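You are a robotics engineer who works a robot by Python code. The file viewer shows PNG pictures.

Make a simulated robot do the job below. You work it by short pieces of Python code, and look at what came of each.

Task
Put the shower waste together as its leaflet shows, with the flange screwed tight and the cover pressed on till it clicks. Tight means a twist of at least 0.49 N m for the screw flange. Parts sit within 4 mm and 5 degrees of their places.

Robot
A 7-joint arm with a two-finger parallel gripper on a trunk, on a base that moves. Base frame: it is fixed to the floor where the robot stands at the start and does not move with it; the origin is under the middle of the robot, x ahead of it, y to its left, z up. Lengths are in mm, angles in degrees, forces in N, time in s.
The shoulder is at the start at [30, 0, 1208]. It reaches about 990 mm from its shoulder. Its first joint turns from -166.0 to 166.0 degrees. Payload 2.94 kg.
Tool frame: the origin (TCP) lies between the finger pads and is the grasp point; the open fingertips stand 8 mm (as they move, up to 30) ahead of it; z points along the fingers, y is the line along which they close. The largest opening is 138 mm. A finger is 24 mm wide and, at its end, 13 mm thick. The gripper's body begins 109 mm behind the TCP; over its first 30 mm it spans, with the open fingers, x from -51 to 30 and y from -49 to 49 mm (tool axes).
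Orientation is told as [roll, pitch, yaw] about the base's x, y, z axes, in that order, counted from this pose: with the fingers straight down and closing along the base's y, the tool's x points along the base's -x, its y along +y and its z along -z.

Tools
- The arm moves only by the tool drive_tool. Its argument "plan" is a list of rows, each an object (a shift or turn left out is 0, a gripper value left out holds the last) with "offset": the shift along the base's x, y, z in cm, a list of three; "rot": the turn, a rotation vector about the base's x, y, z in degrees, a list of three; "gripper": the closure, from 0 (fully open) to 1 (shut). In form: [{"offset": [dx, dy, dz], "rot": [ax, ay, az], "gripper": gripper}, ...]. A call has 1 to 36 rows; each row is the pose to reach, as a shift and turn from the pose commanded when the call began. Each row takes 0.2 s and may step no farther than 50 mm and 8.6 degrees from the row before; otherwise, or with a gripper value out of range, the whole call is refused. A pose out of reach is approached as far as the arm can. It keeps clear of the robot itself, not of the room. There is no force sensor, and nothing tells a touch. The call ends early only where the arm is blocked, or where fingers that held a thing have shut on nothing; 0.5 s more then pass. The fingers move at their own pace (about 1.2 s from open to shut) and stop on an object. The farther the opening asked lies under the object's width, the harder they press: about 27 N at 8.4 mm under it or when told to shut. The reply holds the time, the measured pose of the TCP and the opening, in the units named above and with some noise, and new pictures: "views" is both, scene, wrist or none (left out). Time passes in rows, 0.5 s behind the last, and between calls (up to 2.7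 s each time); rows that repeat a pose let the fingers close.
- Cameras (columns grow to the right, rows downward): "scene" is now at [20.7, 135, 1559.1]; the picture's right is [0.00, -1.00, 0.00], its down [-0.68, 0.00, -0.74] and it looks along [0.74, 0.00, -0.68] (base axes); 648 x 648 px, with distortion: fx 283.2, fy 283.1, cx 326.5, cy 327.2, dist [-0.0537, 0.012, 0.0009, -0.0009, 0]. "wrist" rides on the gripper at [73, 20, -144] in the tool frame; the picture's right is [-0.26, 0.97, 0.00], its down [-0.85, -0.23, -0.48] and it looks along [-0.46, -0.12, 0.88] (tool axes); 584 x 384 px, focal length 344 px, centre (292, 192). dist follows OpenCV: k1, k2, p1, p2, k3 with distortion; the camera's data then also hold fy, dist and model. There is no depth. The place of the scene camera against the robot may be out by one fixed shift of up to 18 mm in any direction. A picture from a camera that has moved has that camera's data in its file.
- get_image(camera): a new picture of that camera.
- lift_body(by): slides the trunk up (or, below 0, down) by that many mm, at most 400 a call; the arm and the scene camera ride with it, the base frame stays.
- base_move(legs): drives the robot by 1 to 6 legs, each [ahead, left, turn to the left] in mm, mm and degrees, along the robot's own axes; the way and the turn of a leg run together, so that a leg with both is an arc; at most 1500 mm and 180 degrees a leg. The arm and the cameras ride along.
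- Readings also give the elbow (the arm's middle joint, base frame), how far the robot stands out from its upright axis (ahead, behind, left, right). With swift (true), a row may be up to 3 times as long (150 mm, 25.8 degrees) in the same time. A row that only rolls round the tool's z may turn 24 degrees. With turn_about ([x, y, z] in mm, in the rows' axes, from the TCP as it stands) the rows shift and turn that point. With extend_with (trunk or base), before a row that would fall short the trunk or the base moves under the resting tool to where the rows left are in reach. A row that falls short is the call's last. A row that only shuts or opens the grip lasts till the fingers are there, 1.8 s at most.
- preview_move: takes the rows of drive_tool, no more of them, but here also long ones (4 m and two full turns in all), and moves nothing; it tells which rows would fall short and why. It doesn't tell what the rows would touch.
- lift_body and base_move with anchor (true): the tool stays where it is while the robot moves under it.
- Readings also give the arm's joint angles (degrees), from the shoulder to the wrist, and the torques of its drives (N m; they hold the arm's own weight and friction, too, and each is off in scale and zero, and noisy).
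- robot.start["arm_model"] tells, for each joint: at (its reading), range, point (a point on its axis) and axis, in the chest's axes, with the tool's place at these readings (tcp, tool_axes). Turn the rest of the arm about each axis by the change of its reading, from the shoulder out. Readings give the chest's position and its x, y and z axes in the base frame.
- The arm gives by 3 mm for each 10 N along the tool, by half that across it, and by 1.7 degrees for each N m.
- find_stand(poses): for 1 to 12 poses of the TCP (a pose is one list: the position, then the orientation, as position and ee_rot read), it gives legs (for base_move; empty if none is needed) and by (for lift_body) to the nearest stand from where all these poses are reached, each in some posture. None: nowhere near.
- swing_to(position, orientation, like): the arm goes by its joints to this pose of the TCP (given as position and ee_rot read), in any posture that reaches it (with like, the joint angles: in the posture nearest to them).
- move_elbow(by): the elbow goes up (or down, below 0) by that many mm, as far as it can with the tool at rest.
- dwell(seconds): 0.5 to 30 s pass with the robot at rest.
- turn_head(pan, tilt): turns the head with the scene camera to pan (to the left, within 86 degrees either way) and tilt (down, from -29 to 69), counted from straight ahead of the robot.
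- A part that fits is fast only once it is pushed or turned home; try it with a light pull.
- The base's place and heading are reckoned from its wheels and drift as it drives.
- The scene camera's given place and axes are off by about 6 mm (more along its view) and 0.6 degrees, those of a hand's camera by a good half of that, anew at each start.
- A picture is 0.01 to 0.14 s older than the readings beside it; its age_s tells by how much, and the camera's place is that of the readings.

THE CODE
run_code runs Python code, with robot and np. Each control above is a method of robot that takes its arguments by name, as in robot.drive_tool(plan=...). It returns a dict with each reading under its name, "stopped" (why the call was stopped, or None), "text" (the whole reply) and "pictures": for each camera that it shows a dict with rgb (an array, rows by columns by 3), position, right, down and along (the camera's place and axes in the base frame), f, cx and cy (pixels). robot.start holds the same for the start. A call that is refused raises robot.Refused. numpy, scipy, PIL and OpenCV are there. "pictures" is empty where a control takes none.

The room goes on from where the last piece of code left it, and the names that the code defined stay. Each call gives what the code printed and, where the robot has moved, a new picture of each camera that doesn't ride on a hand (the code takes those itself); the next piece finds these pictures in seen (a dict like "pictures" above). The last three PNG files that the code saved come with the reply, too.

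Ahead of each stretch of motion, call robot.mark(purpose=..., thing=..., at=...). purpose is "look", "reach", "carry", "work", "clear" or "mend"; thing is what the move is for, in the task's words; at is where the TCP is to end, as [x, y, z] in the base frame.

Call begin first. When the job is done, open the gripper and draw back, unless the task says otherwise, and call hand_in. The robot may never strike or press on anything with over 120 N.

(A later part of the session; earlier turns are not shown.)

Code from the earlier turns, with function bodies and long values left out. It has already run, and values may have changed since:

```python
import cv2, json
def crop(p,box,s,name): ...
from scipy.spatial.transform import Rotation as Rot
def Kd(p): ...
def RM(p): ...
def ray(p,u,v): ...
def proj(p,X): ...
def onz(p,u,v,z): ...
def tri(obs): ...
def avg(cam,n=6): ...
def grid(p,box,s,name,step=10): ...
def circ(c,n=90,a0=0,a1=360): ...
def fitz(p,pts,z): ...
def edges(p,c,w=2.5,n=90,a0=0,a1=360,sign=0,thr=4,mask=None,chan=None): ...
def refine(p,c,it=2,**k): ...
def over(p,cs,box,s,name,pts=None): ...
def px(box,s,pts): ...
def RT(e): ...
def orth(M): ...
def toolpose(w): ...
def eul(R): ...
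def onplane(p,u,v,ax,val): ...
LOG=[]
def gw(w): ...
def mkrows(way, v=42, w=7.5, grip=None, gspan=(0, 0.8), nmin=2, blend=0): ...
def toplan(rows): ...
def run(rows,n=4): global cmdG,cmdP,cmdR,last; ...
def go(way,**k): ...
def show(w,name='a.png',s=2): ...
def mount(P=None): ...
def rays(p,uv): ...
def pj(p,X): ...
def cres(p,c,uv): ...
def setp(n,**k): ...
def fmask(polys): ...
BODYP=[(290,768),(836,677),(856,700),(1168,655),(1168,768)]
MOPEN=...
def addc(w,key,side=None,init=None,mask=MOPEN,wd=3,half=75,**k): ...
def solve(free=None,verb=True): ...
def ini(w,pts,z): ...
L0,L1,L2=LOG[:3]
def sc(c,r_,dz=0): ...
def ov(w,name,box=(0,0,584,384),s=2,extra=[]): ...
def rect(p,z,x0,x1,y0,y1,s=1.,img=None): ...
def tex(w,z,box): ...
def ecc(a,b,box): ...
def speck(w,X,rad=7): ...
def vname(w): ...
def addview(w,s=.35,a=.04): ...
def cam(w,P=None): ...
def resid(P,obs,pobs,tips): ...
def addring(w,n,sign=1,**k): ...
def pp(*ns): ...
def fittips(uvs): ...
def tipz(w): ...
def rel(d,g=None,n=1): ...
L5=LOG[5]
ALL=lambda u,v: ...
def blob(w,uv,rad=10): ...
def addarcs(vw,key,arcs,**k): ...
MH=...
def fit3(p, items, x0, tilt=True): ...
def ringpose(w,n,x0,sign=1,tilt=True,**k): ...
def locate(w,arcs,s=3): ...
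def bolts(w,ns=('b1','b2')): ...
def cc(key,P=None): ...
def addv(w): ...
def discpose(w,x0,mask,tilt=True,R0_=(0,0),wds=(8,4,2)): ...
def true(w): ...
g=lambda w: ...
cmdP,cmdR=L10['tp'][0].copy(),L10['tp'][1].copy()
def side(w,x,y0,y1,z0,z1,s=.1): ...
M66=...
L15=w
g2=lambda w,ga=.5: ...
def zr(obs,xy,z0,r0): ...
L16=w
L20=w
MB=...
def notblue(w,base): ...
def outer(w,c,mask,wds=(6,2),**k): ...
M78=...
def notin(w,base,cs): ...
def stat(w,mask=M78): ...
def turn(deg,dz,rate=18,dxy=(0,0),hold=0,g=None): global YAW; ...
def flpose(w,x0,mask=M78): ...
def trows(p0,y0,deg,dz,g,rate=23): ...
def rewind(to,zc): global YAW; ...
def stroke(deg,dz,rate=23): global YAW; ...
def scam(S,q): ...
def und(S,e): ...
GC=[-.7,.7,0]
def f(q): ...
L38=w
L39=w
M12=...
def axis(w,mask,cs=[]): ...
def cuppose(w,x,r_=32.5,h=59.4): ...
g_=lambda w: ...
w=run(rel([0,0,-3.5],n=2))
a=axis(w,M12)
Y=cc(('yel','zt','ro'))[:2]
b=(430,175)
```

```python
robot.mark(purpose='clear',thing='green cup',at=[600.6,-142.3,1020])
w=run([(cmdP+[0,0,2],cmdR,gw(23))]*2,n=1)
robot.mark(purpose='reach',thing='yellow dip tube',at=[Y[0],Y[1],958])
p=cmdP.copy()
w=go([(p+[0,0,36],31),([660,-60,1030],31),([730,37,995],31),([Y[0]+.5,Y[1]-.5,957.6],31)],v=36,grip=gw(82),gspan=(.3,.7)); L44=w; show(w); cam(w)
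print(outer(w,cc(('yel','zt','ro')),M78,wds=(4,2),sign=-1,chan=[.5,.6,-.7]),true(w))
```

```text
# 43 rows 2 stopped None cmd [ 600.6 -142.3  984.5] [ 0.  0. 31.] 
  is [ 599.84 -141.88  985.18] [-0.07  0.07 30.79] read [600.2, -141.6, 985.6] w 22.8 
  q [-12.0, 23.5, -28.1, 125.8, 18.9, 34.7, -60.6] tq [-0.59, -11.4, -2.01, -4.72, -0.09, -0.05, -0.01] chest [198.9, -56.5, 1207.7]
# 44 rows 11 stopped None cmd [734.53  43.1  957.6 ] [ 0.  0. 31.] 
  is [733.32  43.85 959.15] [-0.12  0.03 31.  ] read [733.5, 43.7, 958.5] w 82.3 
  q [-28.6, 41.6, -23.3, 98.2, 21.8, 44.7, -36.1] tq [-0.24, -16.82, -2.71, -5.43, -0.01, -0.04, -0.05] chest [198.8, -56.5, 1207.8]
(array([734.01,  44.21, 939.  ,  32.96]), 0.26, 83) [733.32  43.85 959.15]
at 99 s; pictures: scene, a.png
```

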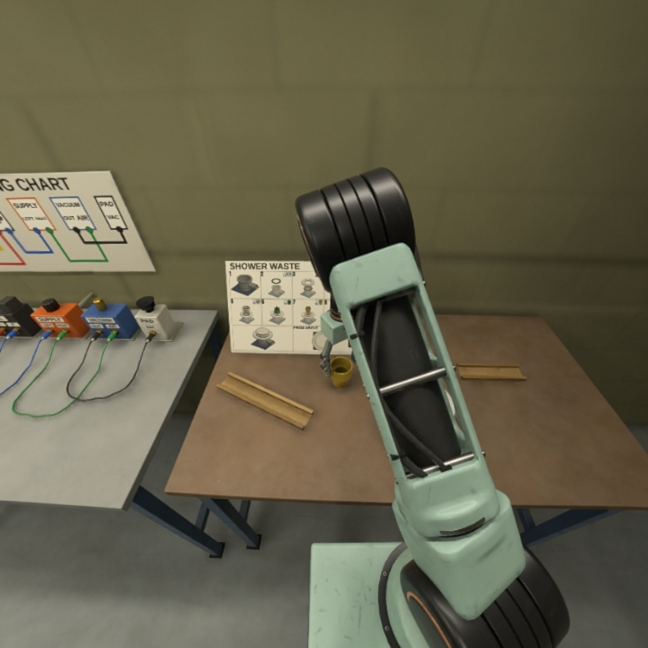

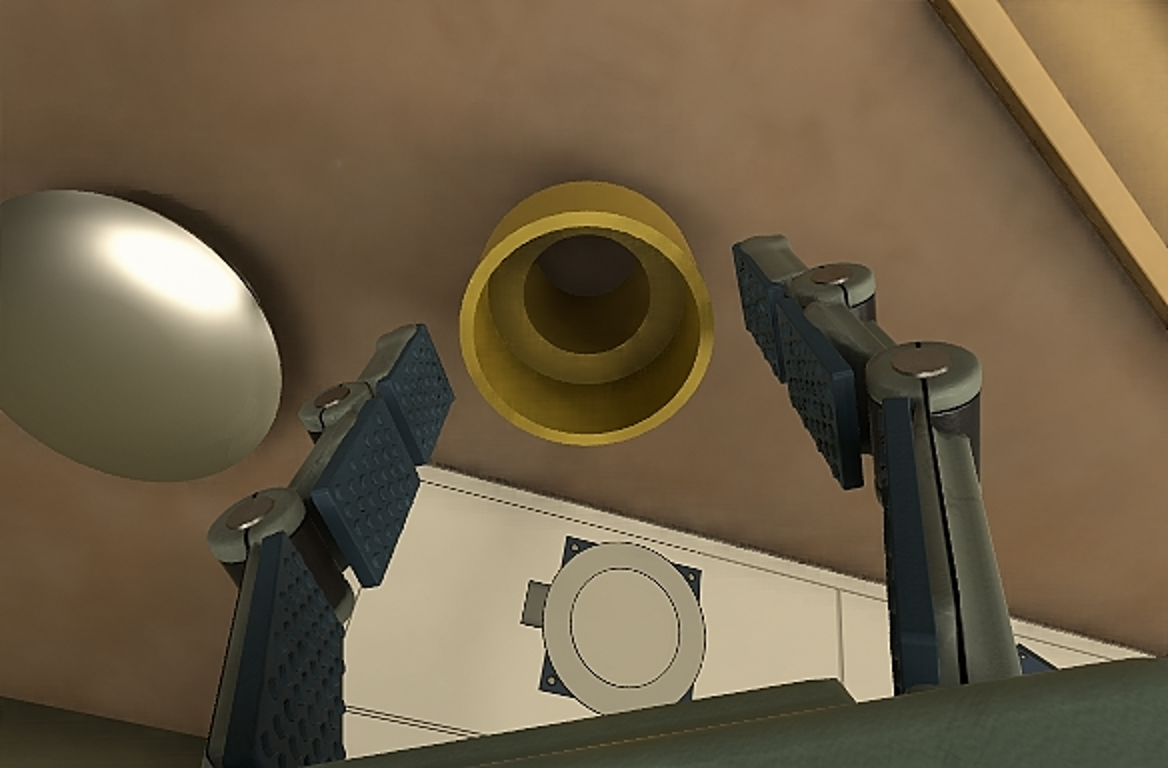

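```python
w=run(rel([.5,.3,-.5],gw(57),2)); L45=w; cam(w); show(w,'b.png')
assert 62<w['width']<68
YC=dict(wds=(4,2),sign=-1,chan=[.5,.6,-.7])
o=outer(w,cc(('yel','zt','ro')),M66,**YC); dY=o[0][:3]-true(w); print(o,dY)
robot.mark(purpose='carry',thing='yellow dip tube',at=[600.3,-142.8,1006])
p=cmdP.copy()
w=go([(p+[0,0,45],31),([690,-20,1085],31),([606,-134,1103],31),([600.3,-142.8,1080],31),([600.3,-142.8,1040],31)],v=32); L46=w; cam(w); show(w)
o=outer(w,[*(true(w)+dY),32.96],M66,**YC); print(o,o[0][:3]-true(w),axis(w,M66,[[*o[0][:3],36]]))
```

```text
# 45 rows 2 stopped None cmd [735.03  43.4  957.1 ] [ 0.  0. 31.] 
  is [733.11  43.91 959.24] [-0.13  0.03 31.  ] read [733.3, 43.8, 958.6] w 65.4 
  q [-28.6, 41.6, -23.4, 98.2, 21.7, 44.7, -36.1] tq [-0.4, -16.54, -2.96, -5.62, -0.06, 0.01, -0.01] chest [198.8, -56.5, 1207.8]
(array([733.65,  44.08, 939.2 ,  32.96]), 0.12, 55) [  0.53   0.17 -20.04]
# 46 rows 14 stopped None cmd [ 600.3 -142.8 1040. ] [ 0.  0. 31.] 
  is [ 599.69 -142.89 1040.11] [-0.1   0.13 30.97] read [599.2, -142.4, 1039.8] w 65.4 
  q [-18.2, 16.7, -34.9, 123.7, 13.7, 43.2, -56.6] tq [-0.79, -10.07, -1.94, -5.72, -0.17, -0.01, 0.06] chest [199.0, -56.4, 1207.3]
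(array([ 600.86, -142.64, 1017.28,   32.96]), 0.34, 54) [  1.17   0.25 -22.83] (array([ 599.67, -142.4 ,  955.56]), (0.12, 53))
at 103 s; pictures: scene, b.png, a.png
```

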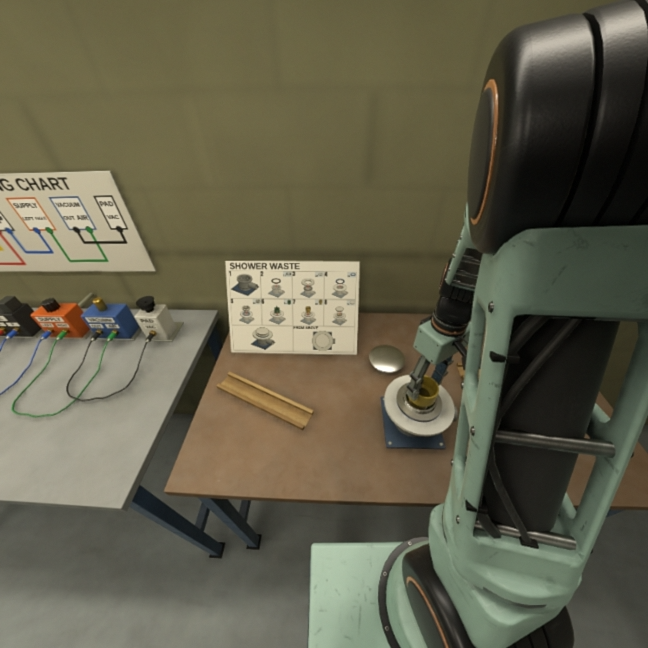

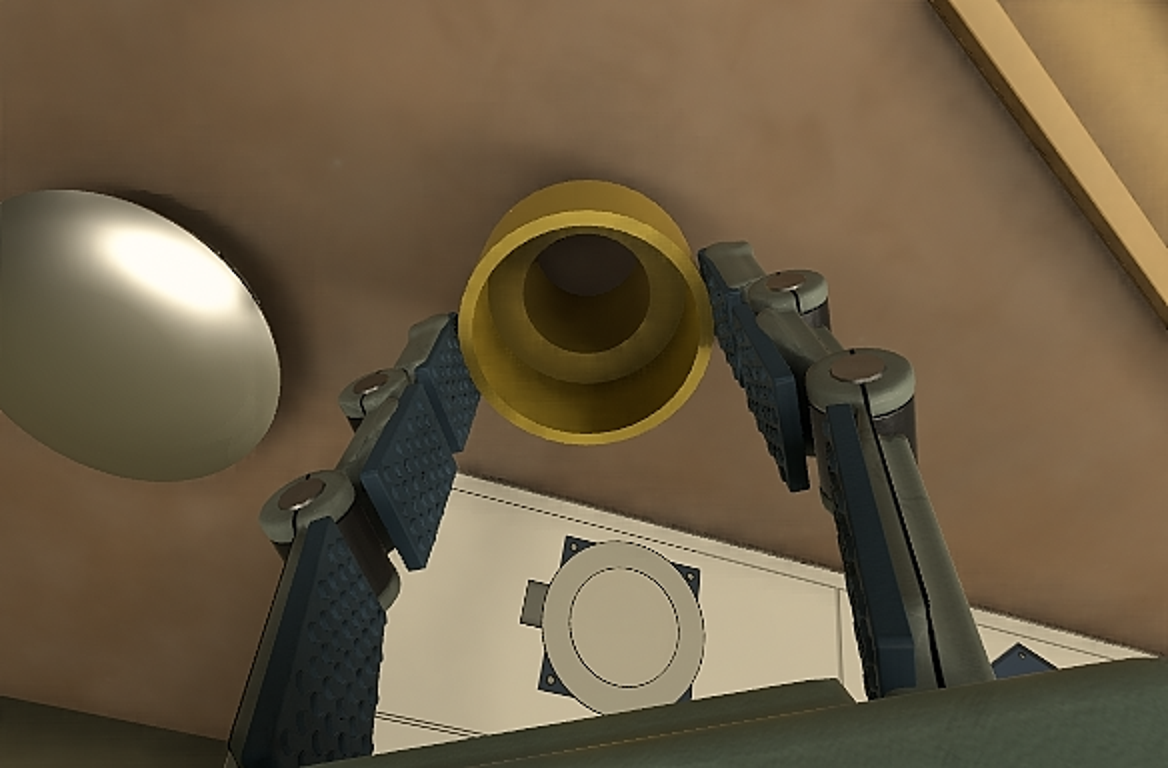

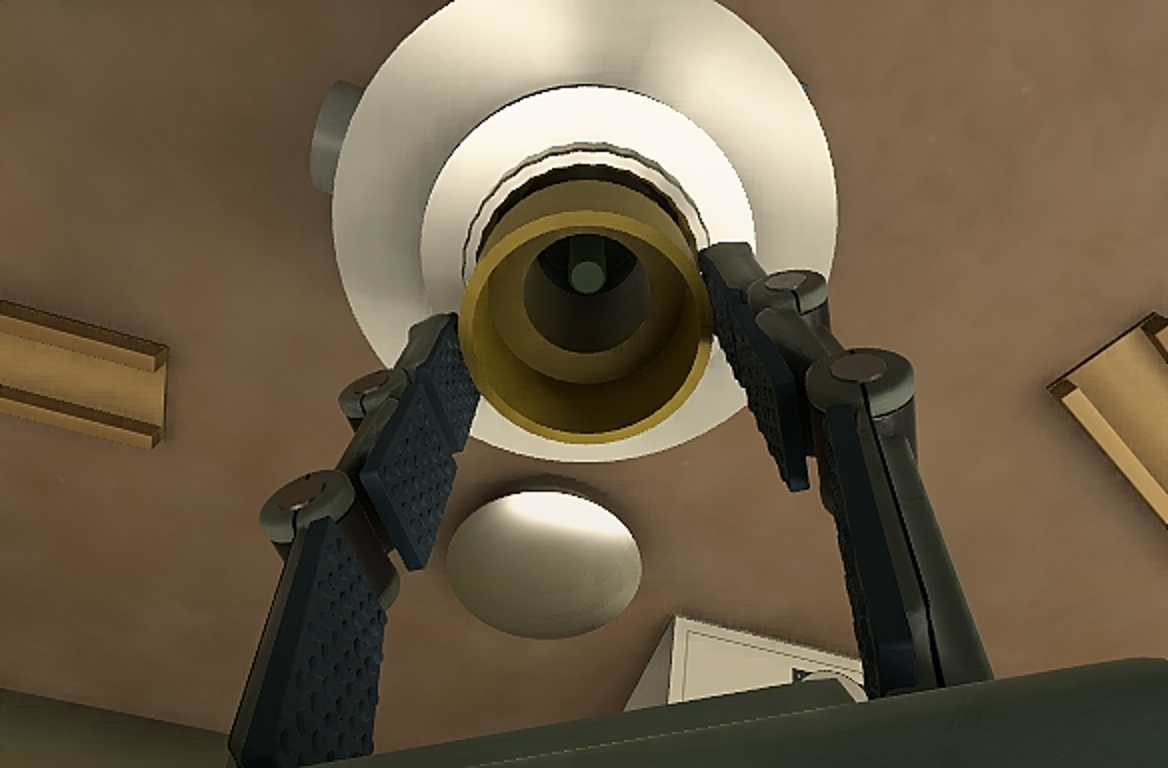

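```python
w=go([([599.9,-142.5,1005.6],31)],v=12); cam(w); a=axis(w,M66); print(a,true(w)[2]-a[0][2]+956.5); show(w,'b.png')
if true(w)[2]-a[0][2]+956.5<1008.5:
    robot.mark(purpose='clear',thing='yellow dip tube',at=[600,-142.5,1030])
    w=run(rel([0,0,0],gw(76),1)); L48=w; cam(w); show(w)
    print(axis(w,M78),outer(w,[599.7,-142.5,976,32.96],M78,wds=(6,3,2),sign=-1,chan=[.5,.5,-1]))
```

```text
# 47 rows 6 stopped None cmd [ 599.9 -142.5 1005.6] [ 0.  0. 31.] 
  is [ 598.35 -142.33 1007.34] [-0.02 -0.   30.99] read [599.9, -143.2, 1007.7] w 65.4 
  q [-15.5, 20.8, -32.2, 125.1, 17.7, 38.4, -60.0] tq [-0.16, -8.94, -1.59, -4.66, -0.1, -0.08, 0.01] chest [198.7, -56.5, 1207.3]
(array([ 598.43, -142.58,  956.37]), (0.13, 56)) 1007.4694557002516
# 48 rows 1 stopped None cmd [ 599.9 -142.5 1005.6] [ 0.  0. 31.] 
  is [ 599.34 -141.98 1007.01] [ 0.01 -0.06 30.99] read [600.0, -141.8, 1006.4] w 75.7 
  q [-15.4, 20.9, -32.1, 125.2, 17.8, 38.3, -60.1] tq [-0.72, -10.45, -2.1, -5.08, -0.11, -0.05, 0.05] chest [198.8, -56.5, 1207.2]
(array([ 599.53, -142.14,  957.27]), (0.13, 54)) (array([ 600.06, -141.85,  978.89,   32.96]), 0.2, 90)
at 105 s; pictures: scene, b.png, a.png
```

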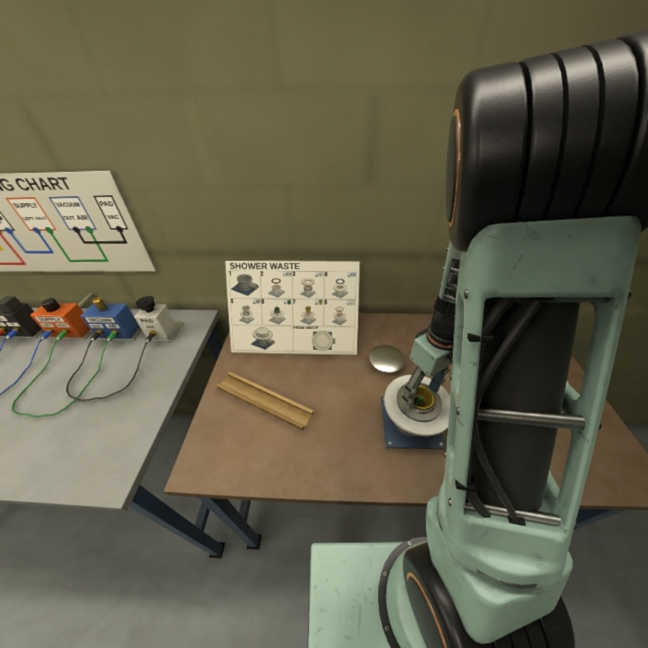

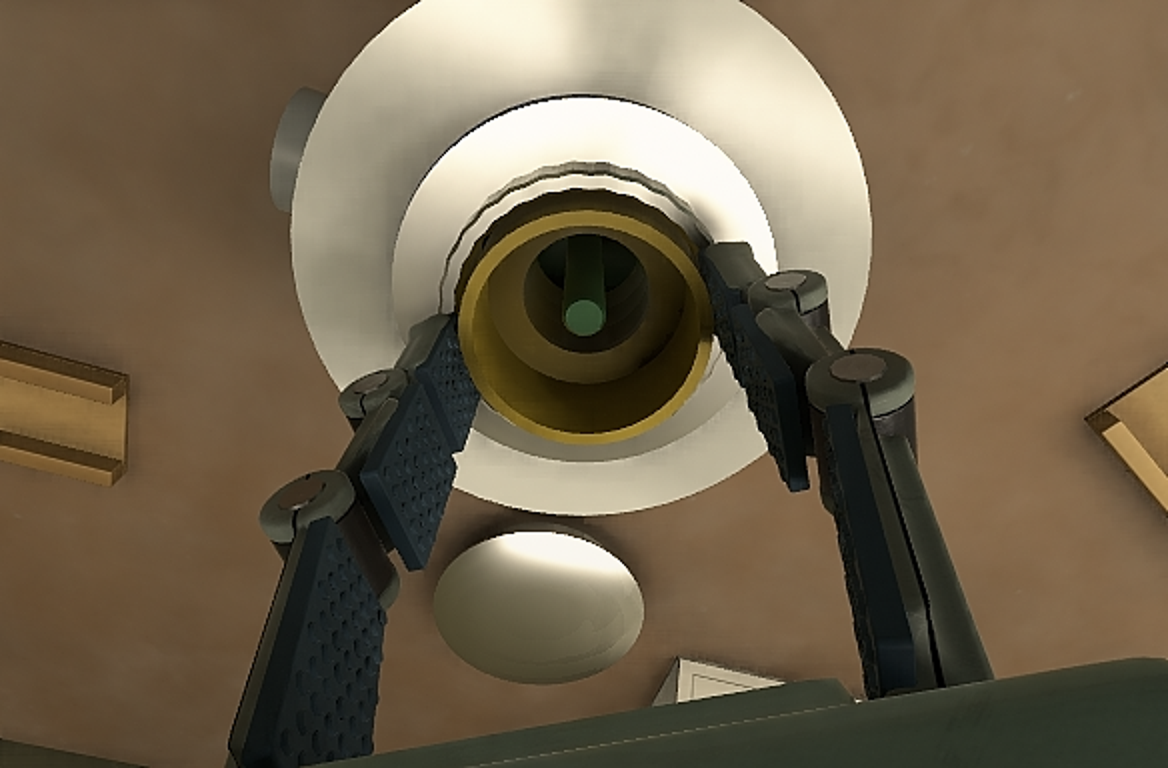

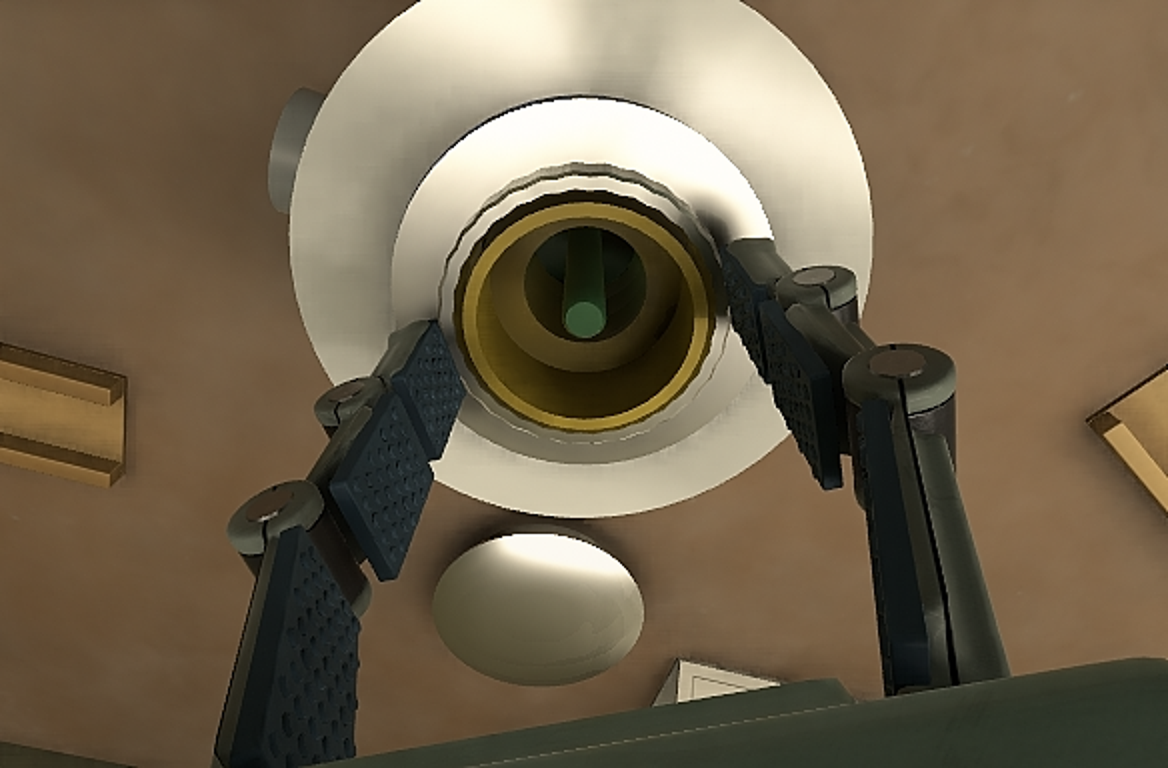

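```python
L47=LOG[47]
for w,z in((L45,939.2),(L47,987.3),(L48,978.5)):
    t=true(w); print(outer(w,[t[0]+.5,t[1],z,32.96],M66,wds=(3,2),sign=-1,chan=[.5,.5,-1])[0][:3]-t,outer(w,[t[0]+.5,t[1],z,29.25],ALL,wds=(3,2),sign=1)[0][:3]-t)
p=cam(L48); cp,ep=refine(p,ini(L48,[(565,320),(585,301),(604,320),(585,338)],976),w=1.5,sign=-1); print('post',zr([(L48,ep)],[599.53,-142.14],976,5.5))
e=edges(p,[599.53,-142.14,978,35.2],w=2.5,sign=1,mask=M78); print('collar',zr([(L48,e)],[599.53,-142.14],978,35))
# cover
setp('cov',x=812,y=-110,zt=875,ro=57)
addv(L44); addc(L44,('yel','zt','ro'),sign=-1,chan=[.5,.6,-.7],mask=M78)
for w,pts,m in((L0,[(574,568),(652,505),(731,563),(655,623)],MOPEN),(L5,[(575,632),(685,549),(800,625),(640,700)],MH),(L20,[(12,385),(110,308),(270,410),(150,523),(200,335),(50,470)],MB),(L44,[(60,190),(282,380),(165,482),(5,410),(200,238)],M78)):
    c=ini(w,pts,875); print(c); addc(w,('cov','zt','ro'),init=c,mask=m,wd=2.5)
solve(verb=False); pp('cov','tab','v44'); CV=cc(('cov','zt','ro'))
print('skirt',zr([(L16,px((262,270),8,[(300,185),(400,132),(490,108),(570,102),(650,112),(740,145)]))],CV[:2],858,44))
ov(L44,'a.png',(0,80,160,255),6); ov(L5,'b.png',(275,255,415,360),8)
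crop(np.rot90(g2(L2,.9)[275:384,110:230],2).copy(),(0,0,120,109),9,'c.png')
```

```text
[  0.53   0.14 -20.06] [  0.31   0.09 -19.57]
[  0.55   0.28 -20.19] [  0.29   0.14 -19.54]
[  0.65   0.14 -27.92] [  0.4    0.   -27.57]
post (array([976.51,   5.38]), np.float64(1.2))
collar (array([977.94,  35.42]), np.float64(0.6))
[ 813.79 -107.73  875.     57.65]
[ 814.22 -107.85  875.     57.55]
[ 814.99 -106.25  875.     57.75]
[ 814.19 -110.23  875.     58.25]
tab.z=858.01; cov.x=810.70; cov.y=-107.99; cov.zt=879.97; cov.ro=56.97; v44.x=-0.05; v44.y=-0.53; v44.z=-0.73; v44.a=0.01; v44.b=0.01; v44.c=-0.01
skirt (array([856.11,  43.28]), np.float64(0.7))
at 105 s; pictures: a.png, b.png, c.png
```

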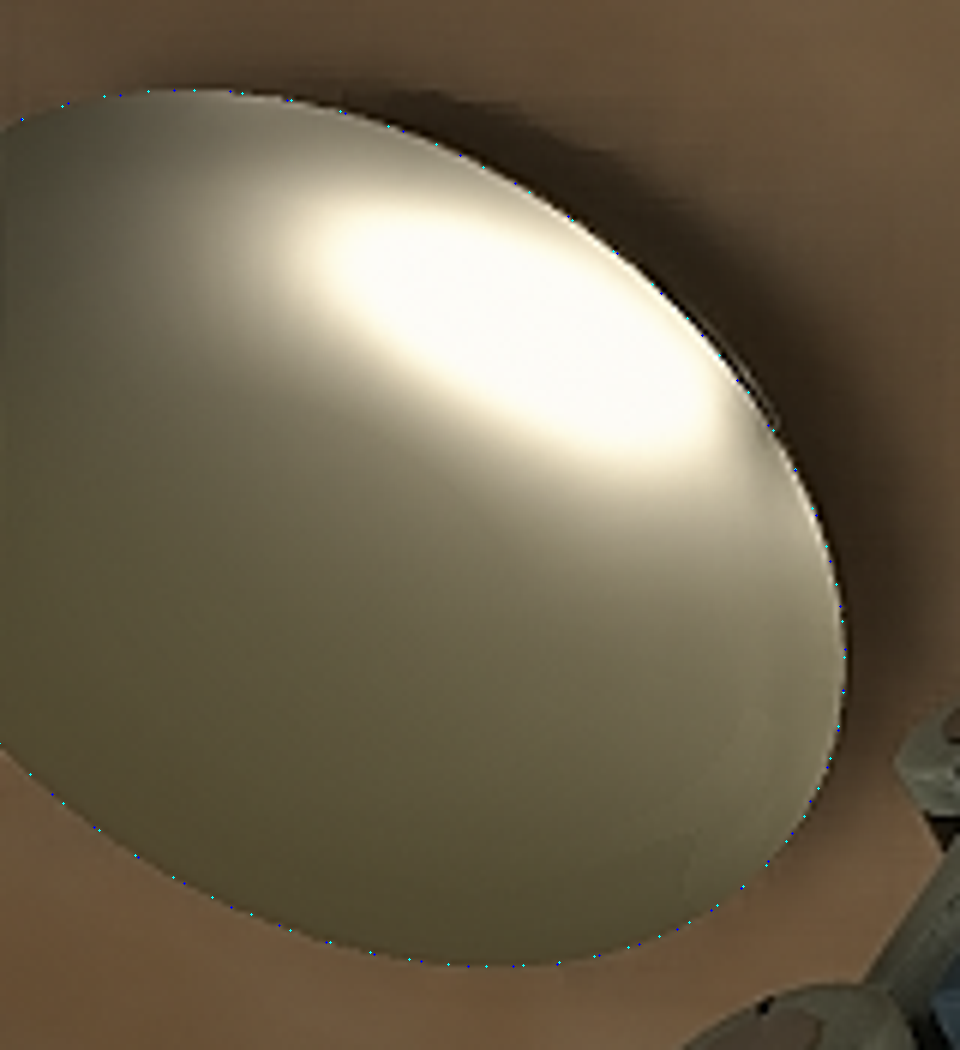

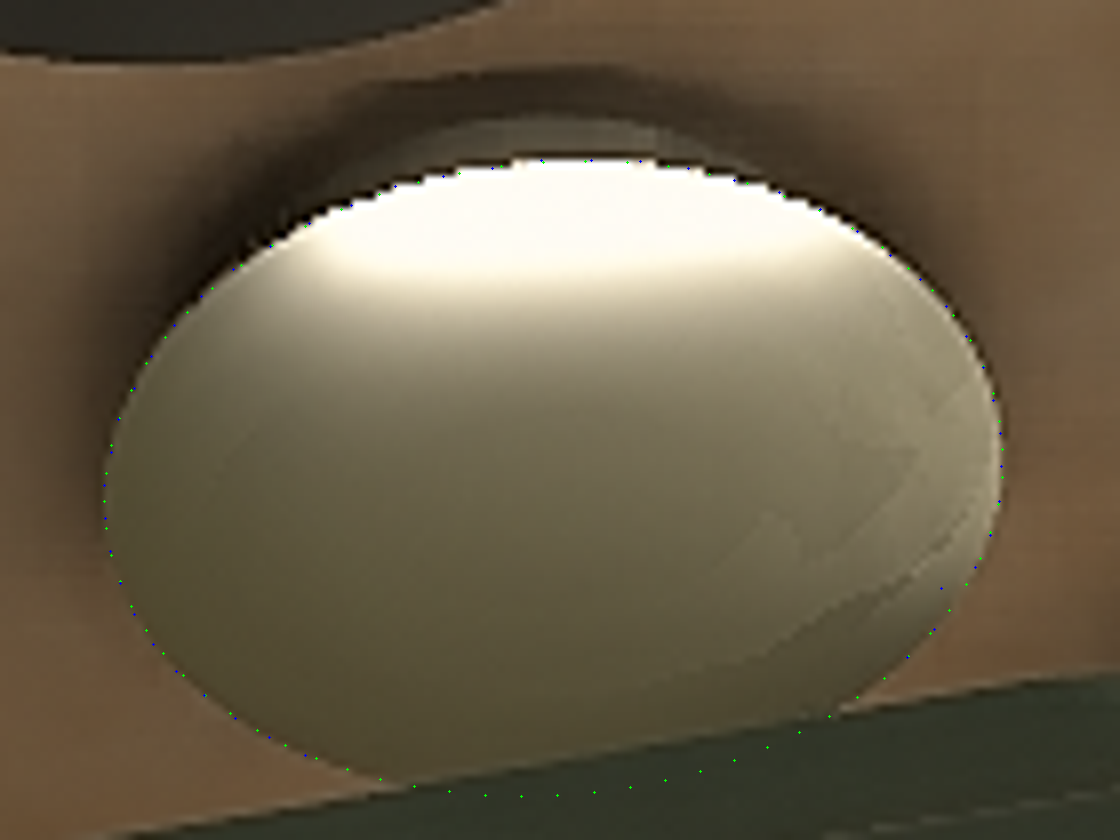

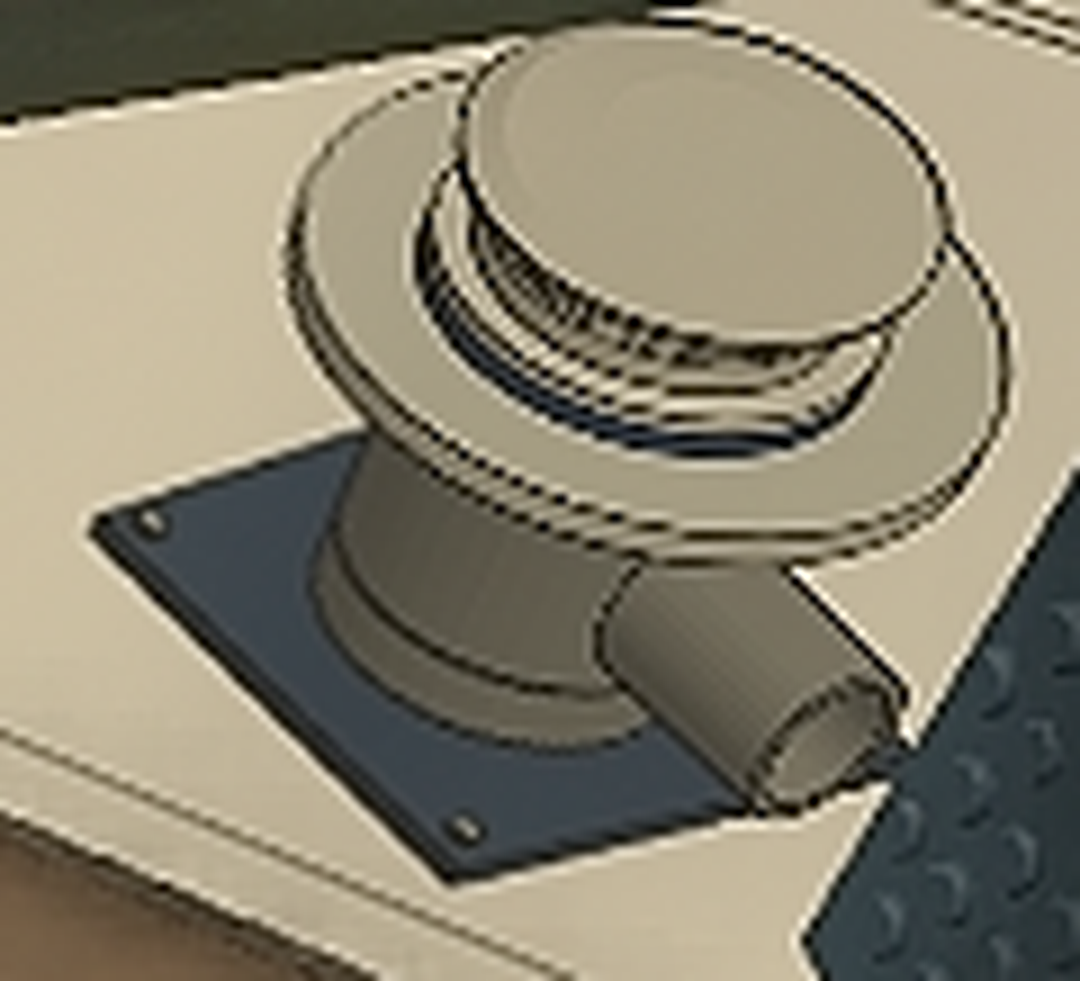

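```python
robot.mark(purpose='reach',thing='cover',at=[CV[0],CV[1],884])
p=cmdP.copy()
w=go([(p+[4,0,22],31),([735,-121,1018],31),([808,-108.7,945],31),([CV[0]+.8,CV[1]-.3,883.5],31)],v=38,grip=gw(128),gspan=(.1,.6)); L49=w; cam(w); show(w)
o=outer(w,CV,MH,wds=(5,2)); print(o,o[0][:3]-true(w))
```

```text
# 49 rows 11 stopped None cmd [ 811.5  -108.29  883.5 ] [ 0.  0. 31.] 
  is [ 809.32 -106.57  883.76] [-0.02  0.06 30.94] read [809.5, -107.8, 885.1] w 128.7 
  q [-10.0, 58.0, -23.7, 80.3, 27.5, 47.4, -53.4] tq [-0.86, -19.83, -3.26, -5.45, 0.02, -0.04, -0.03] chest [197.9, -56.7, 1207.9]
(array([ 810.13, -106.89,  879.89,   56.97]), 0.15, 69) [ 0.81 -0.32 -3.87]
at 108 s; pictures: scene, a.png
```

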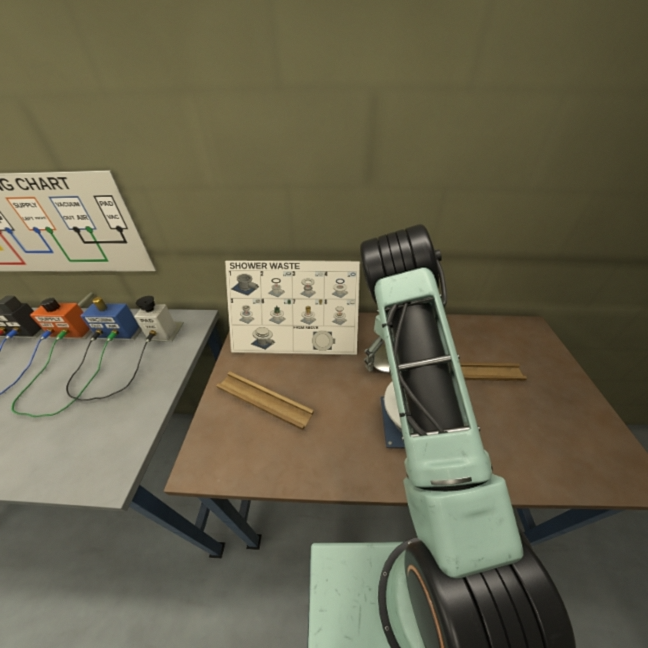

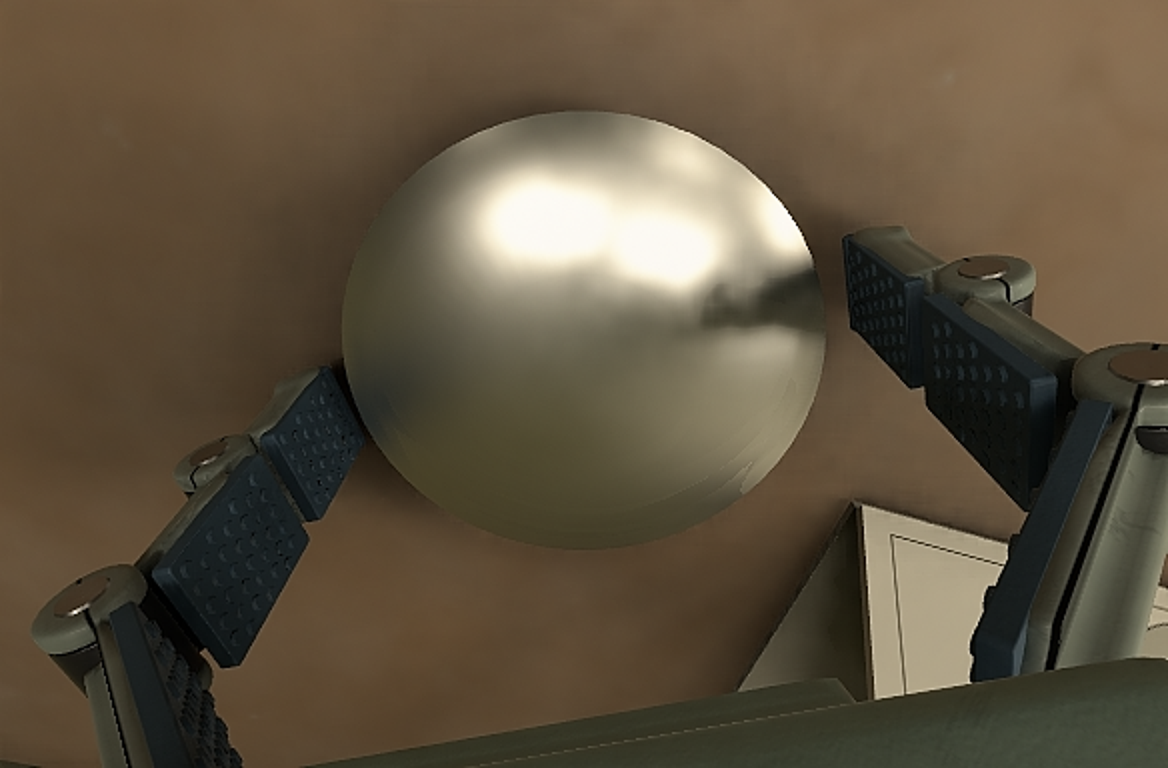

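```python
def covpose(w,x):
    p=cam(w); q=np.r_[x,0,0]
    for wd in(5,2):
        R=Rot.from_rotvec([q[3],q[4],0],degrees=True).as_matrix(); M=RM(p)@R
        pl=dict(p,position=R.T@(p['position']-q[:3]),right=M[0],down=M[1],along=M[2])
        e=edges(pl,[0,0,0,56.97],w=wd,mask=MH,thr=10); q,er=fit3(p,[(0,56.97,e)],q[:3])
    return q,er,len(e)
w=run(rel([.7,-.3,0],gw(100),3)); L50=w; cam(w); show(w,'b.png'); q=covpose(w,true(w)-[0,0,4]); print(q,q[0][:3]-true(w))
assert 108<w['width']<116 and np.abs(q[0][3:]).max()<2
robot.mark(purpose='carry',thing='cover',at=[600.3,-142.8,995])
p=cmdP.copy()
w=go([(p+[-2,0,45],31),([760,-116,1015],31),([630,-138,1035],31),([600.3,-142.8,1015],31)],v=34); L51=w; cam(w); show(w)
def cstat(w):
    cam(w); q=covpose(w,true(w)-[0,0,4]); a=axis(w,MH,[[*q[0][:3],60]]); print('cover',q,'-tcp',q[0][:3]-true(w),'-axis',q[0][:3]-a[0],a); return q[0],a[0]
cstat(w)
```

```text
# 50 rows 3 stopped None cmd [ 812.2  -108.59  883.5 ] [ 0.  0. 31.] 
  is [ 810.74 -108.64  884.65] [-0.06  0.01 30.82] read [811.6, -108.0, 884.5] w 112.2 
  q [-9.9, 58.1, -23.7, 80.0, 27.4, 47.5, -53.3] tq [-0.6, -18.76, -3.93, -5.03, -0.24, -0.3, 0.04] chest [197.7, -56.5, 1207.9]
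(array([ 811.16, -108.42,  880.08,    0.01,    0.01]), 0.13, 56) [ 0.42  0.21 -4.57]
# 51 rows 12 stopped None cmd [ 600.3 -142.8 1015. ] [ 0.  0. 31.] 
  is [ 599.21 -141.14 1017.07] [ 0.08  0.03 30.84] read [599.9, -143.3, 1016.0] w 112.2 
  q [-15.7, 19.5, -32.3, 124.8, 16.2, 39.6, -58.6] tq [-0.14, -9.79, -1.94, -5.58, -0.01, 0.02, -0.05] chest [197.0, -57.5, 1207.0]
cover (array([ 599.67, -140.94, 1012.36,    0.21,    0.08]), 0.27, 62) -tcp [ 0.45  0.21 -4.71] -axis [ 0.53 -0.12 55.34] (array([ 599.14, -140.82,  957.02]), (0.13, 31))
at 112 s; pictures: scene, b.png, a.png
```

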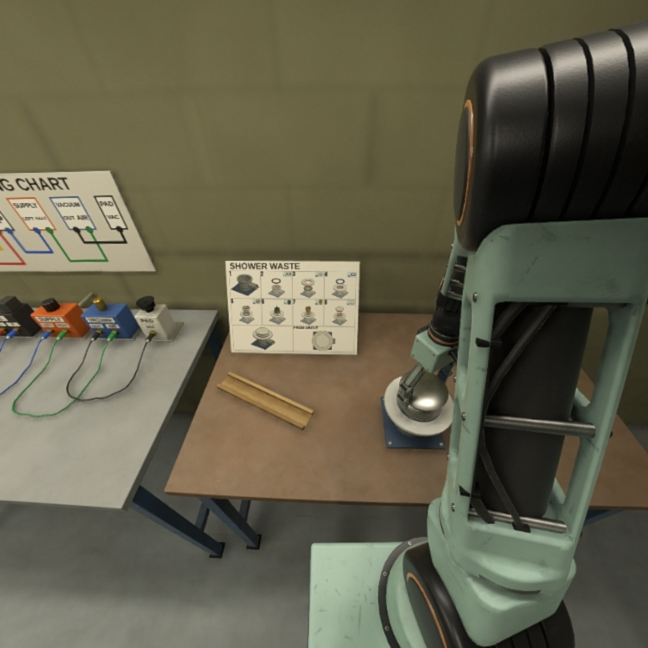

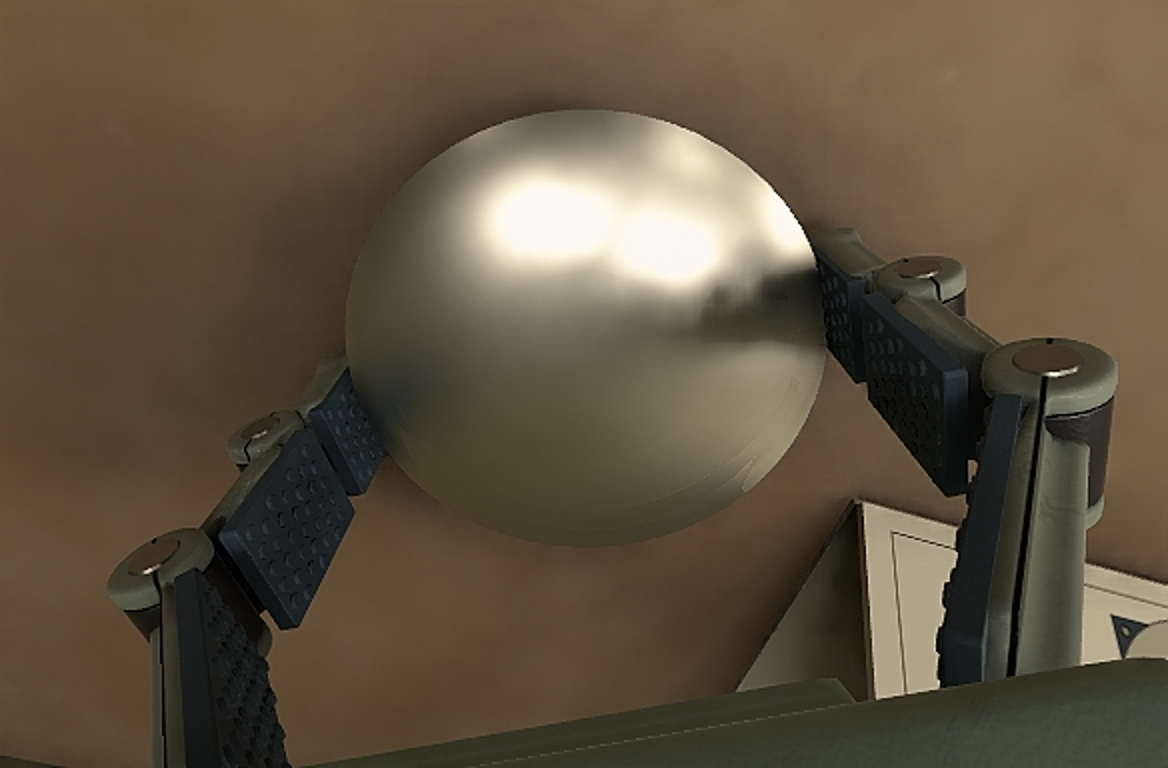

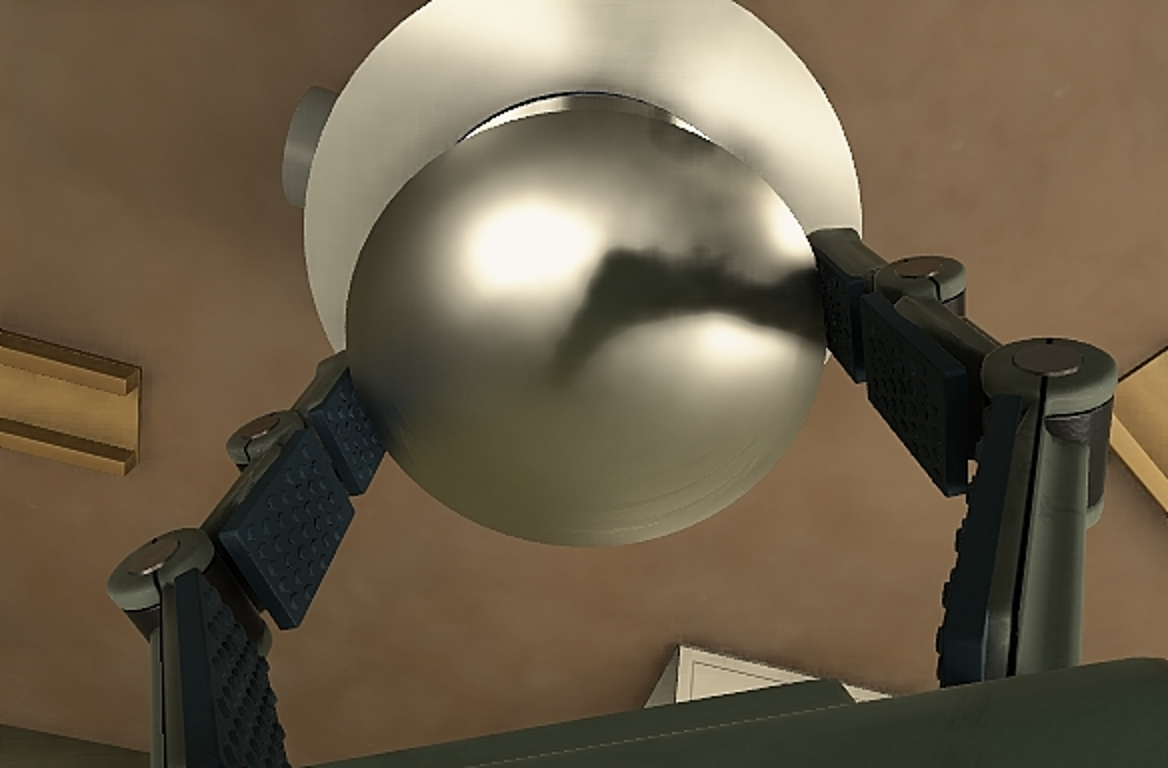

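```python
w=go([(cmdP+[-.3,.1,-19],31)],v=8); cstat(w); show(w)
S=avg('scene',6); crop(S,(375,360,470,455),10,'b.png')
```

```text
# 52 rows 4 stopped None cmd [ 600.  -142.7  996. ] [ 0.  0. 31.] 
  is [ 598.13 -142.98  996.51] [ 0.03  0.09 30.88] read [598.8, -141.2, 995.8] w 112.2 
  q [-14.0, 22.0, -30.6, 125.5, 18.5, 36.8, -60.6] tq [-0.14, -10.49, -1.78, -5.11, 0.01, -0.06, -0.03] chest [197.0, -57.5, 1206.9]
cover (array([ 598.49, -142.81,  991.73,    0.31,   -0.07]), 0.57, 69) -tcp [ 0.36  0.17 -4.78] -axis [ 0.25 -0.   36.33] (array([ 598.24, -142.81,  955.4 ]), (0.14, 32))
at 113 s; pictures: scene, a.png, b.png
```

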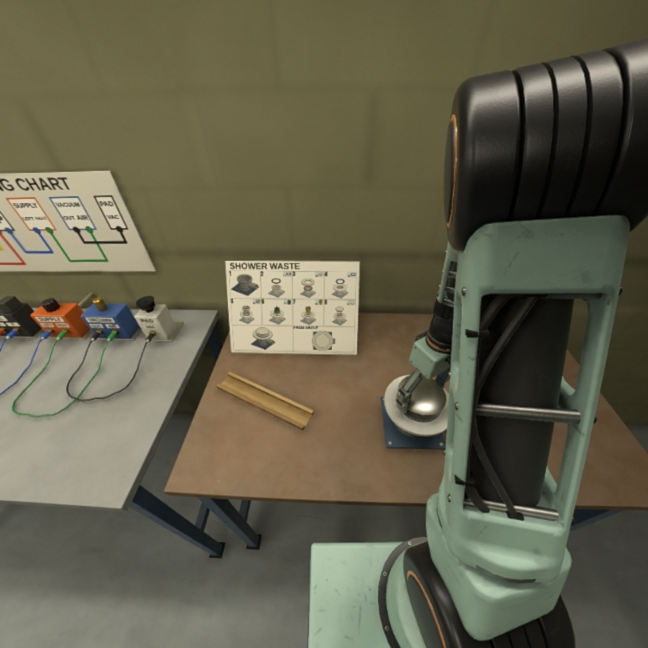

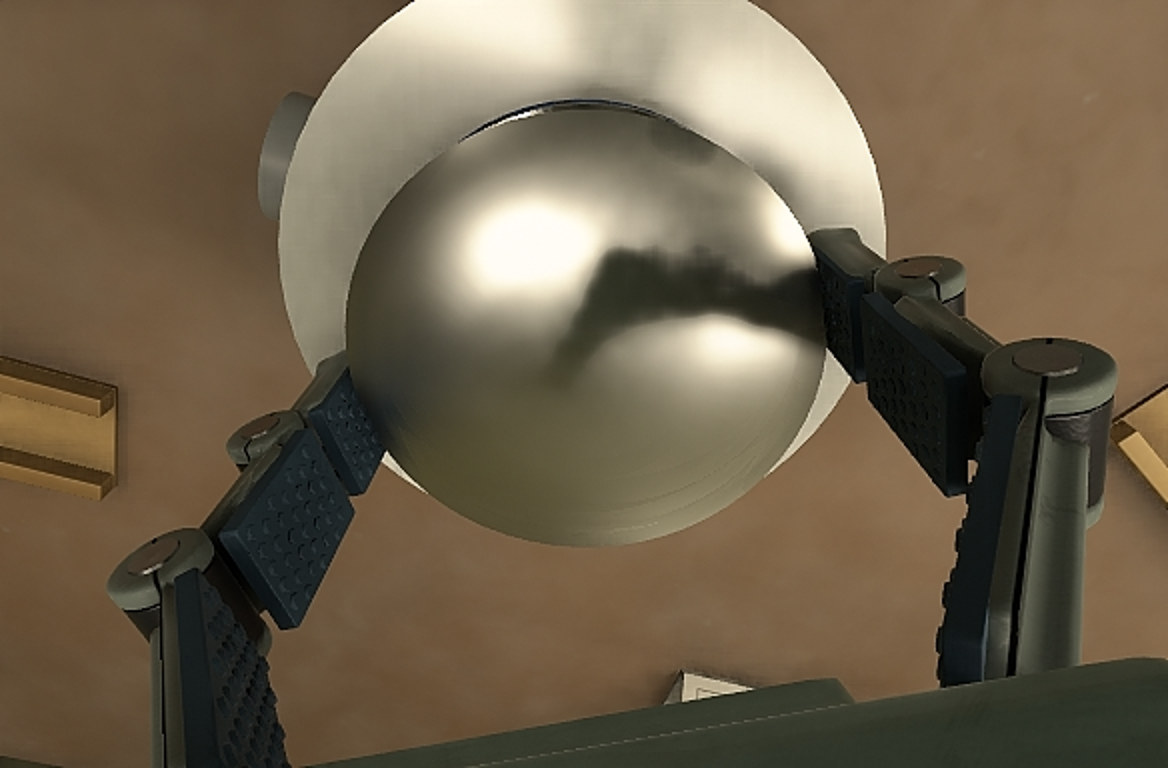

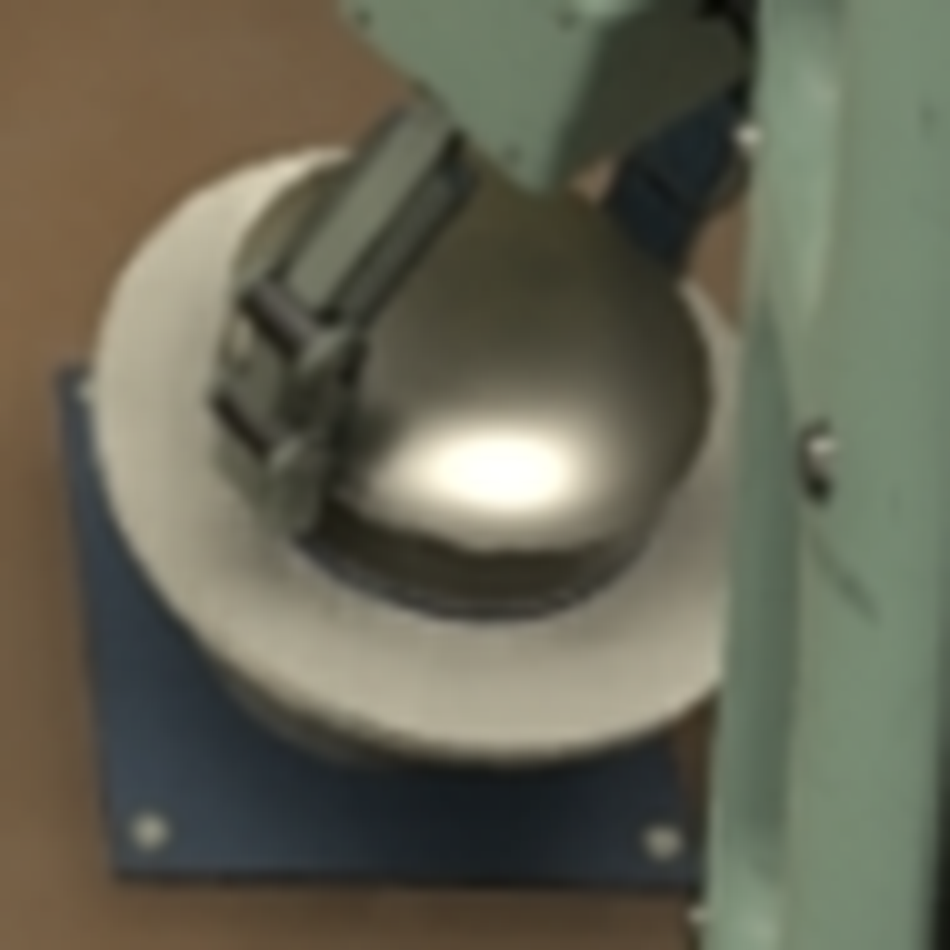

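```python
robot.mark(purpose='work',thing='cover',at=[600,-142.7,990])
w=go([(cmdP+[0,0,-11],31)],v=5); cstat(w); show(w)
```

```text
# 53 rows 4 stopped None cmd [ 600.  -142.7  985. ] [ 0.  0. 31.] 
  is [ 599.11 -142.6   991.78] [ 0.03 -0.12 30.8 ] read [599.0, -143.0, 991.1] w 112.2 
  q [-14.6, 23.2, -31.4, 125.6, 20.5, 36.0, -62.3] tq [0.19, -4.78, -0.93, -2.54, 0.02, -0.62, -0.05] chest [196.6, -57.1, 1208.6]
cover (array([ 599.46, -142.46,  986.95,    0.52,   -0.25]), 0.59, 67) -tcp [ 0.35  0.14 -4.83] -axis [ 0.21 -0.26 30.57] (array([ 599.25, -142.2 ,  956.38]), (0.13, 39))
at 114 s; pictures: scene, a.png
```

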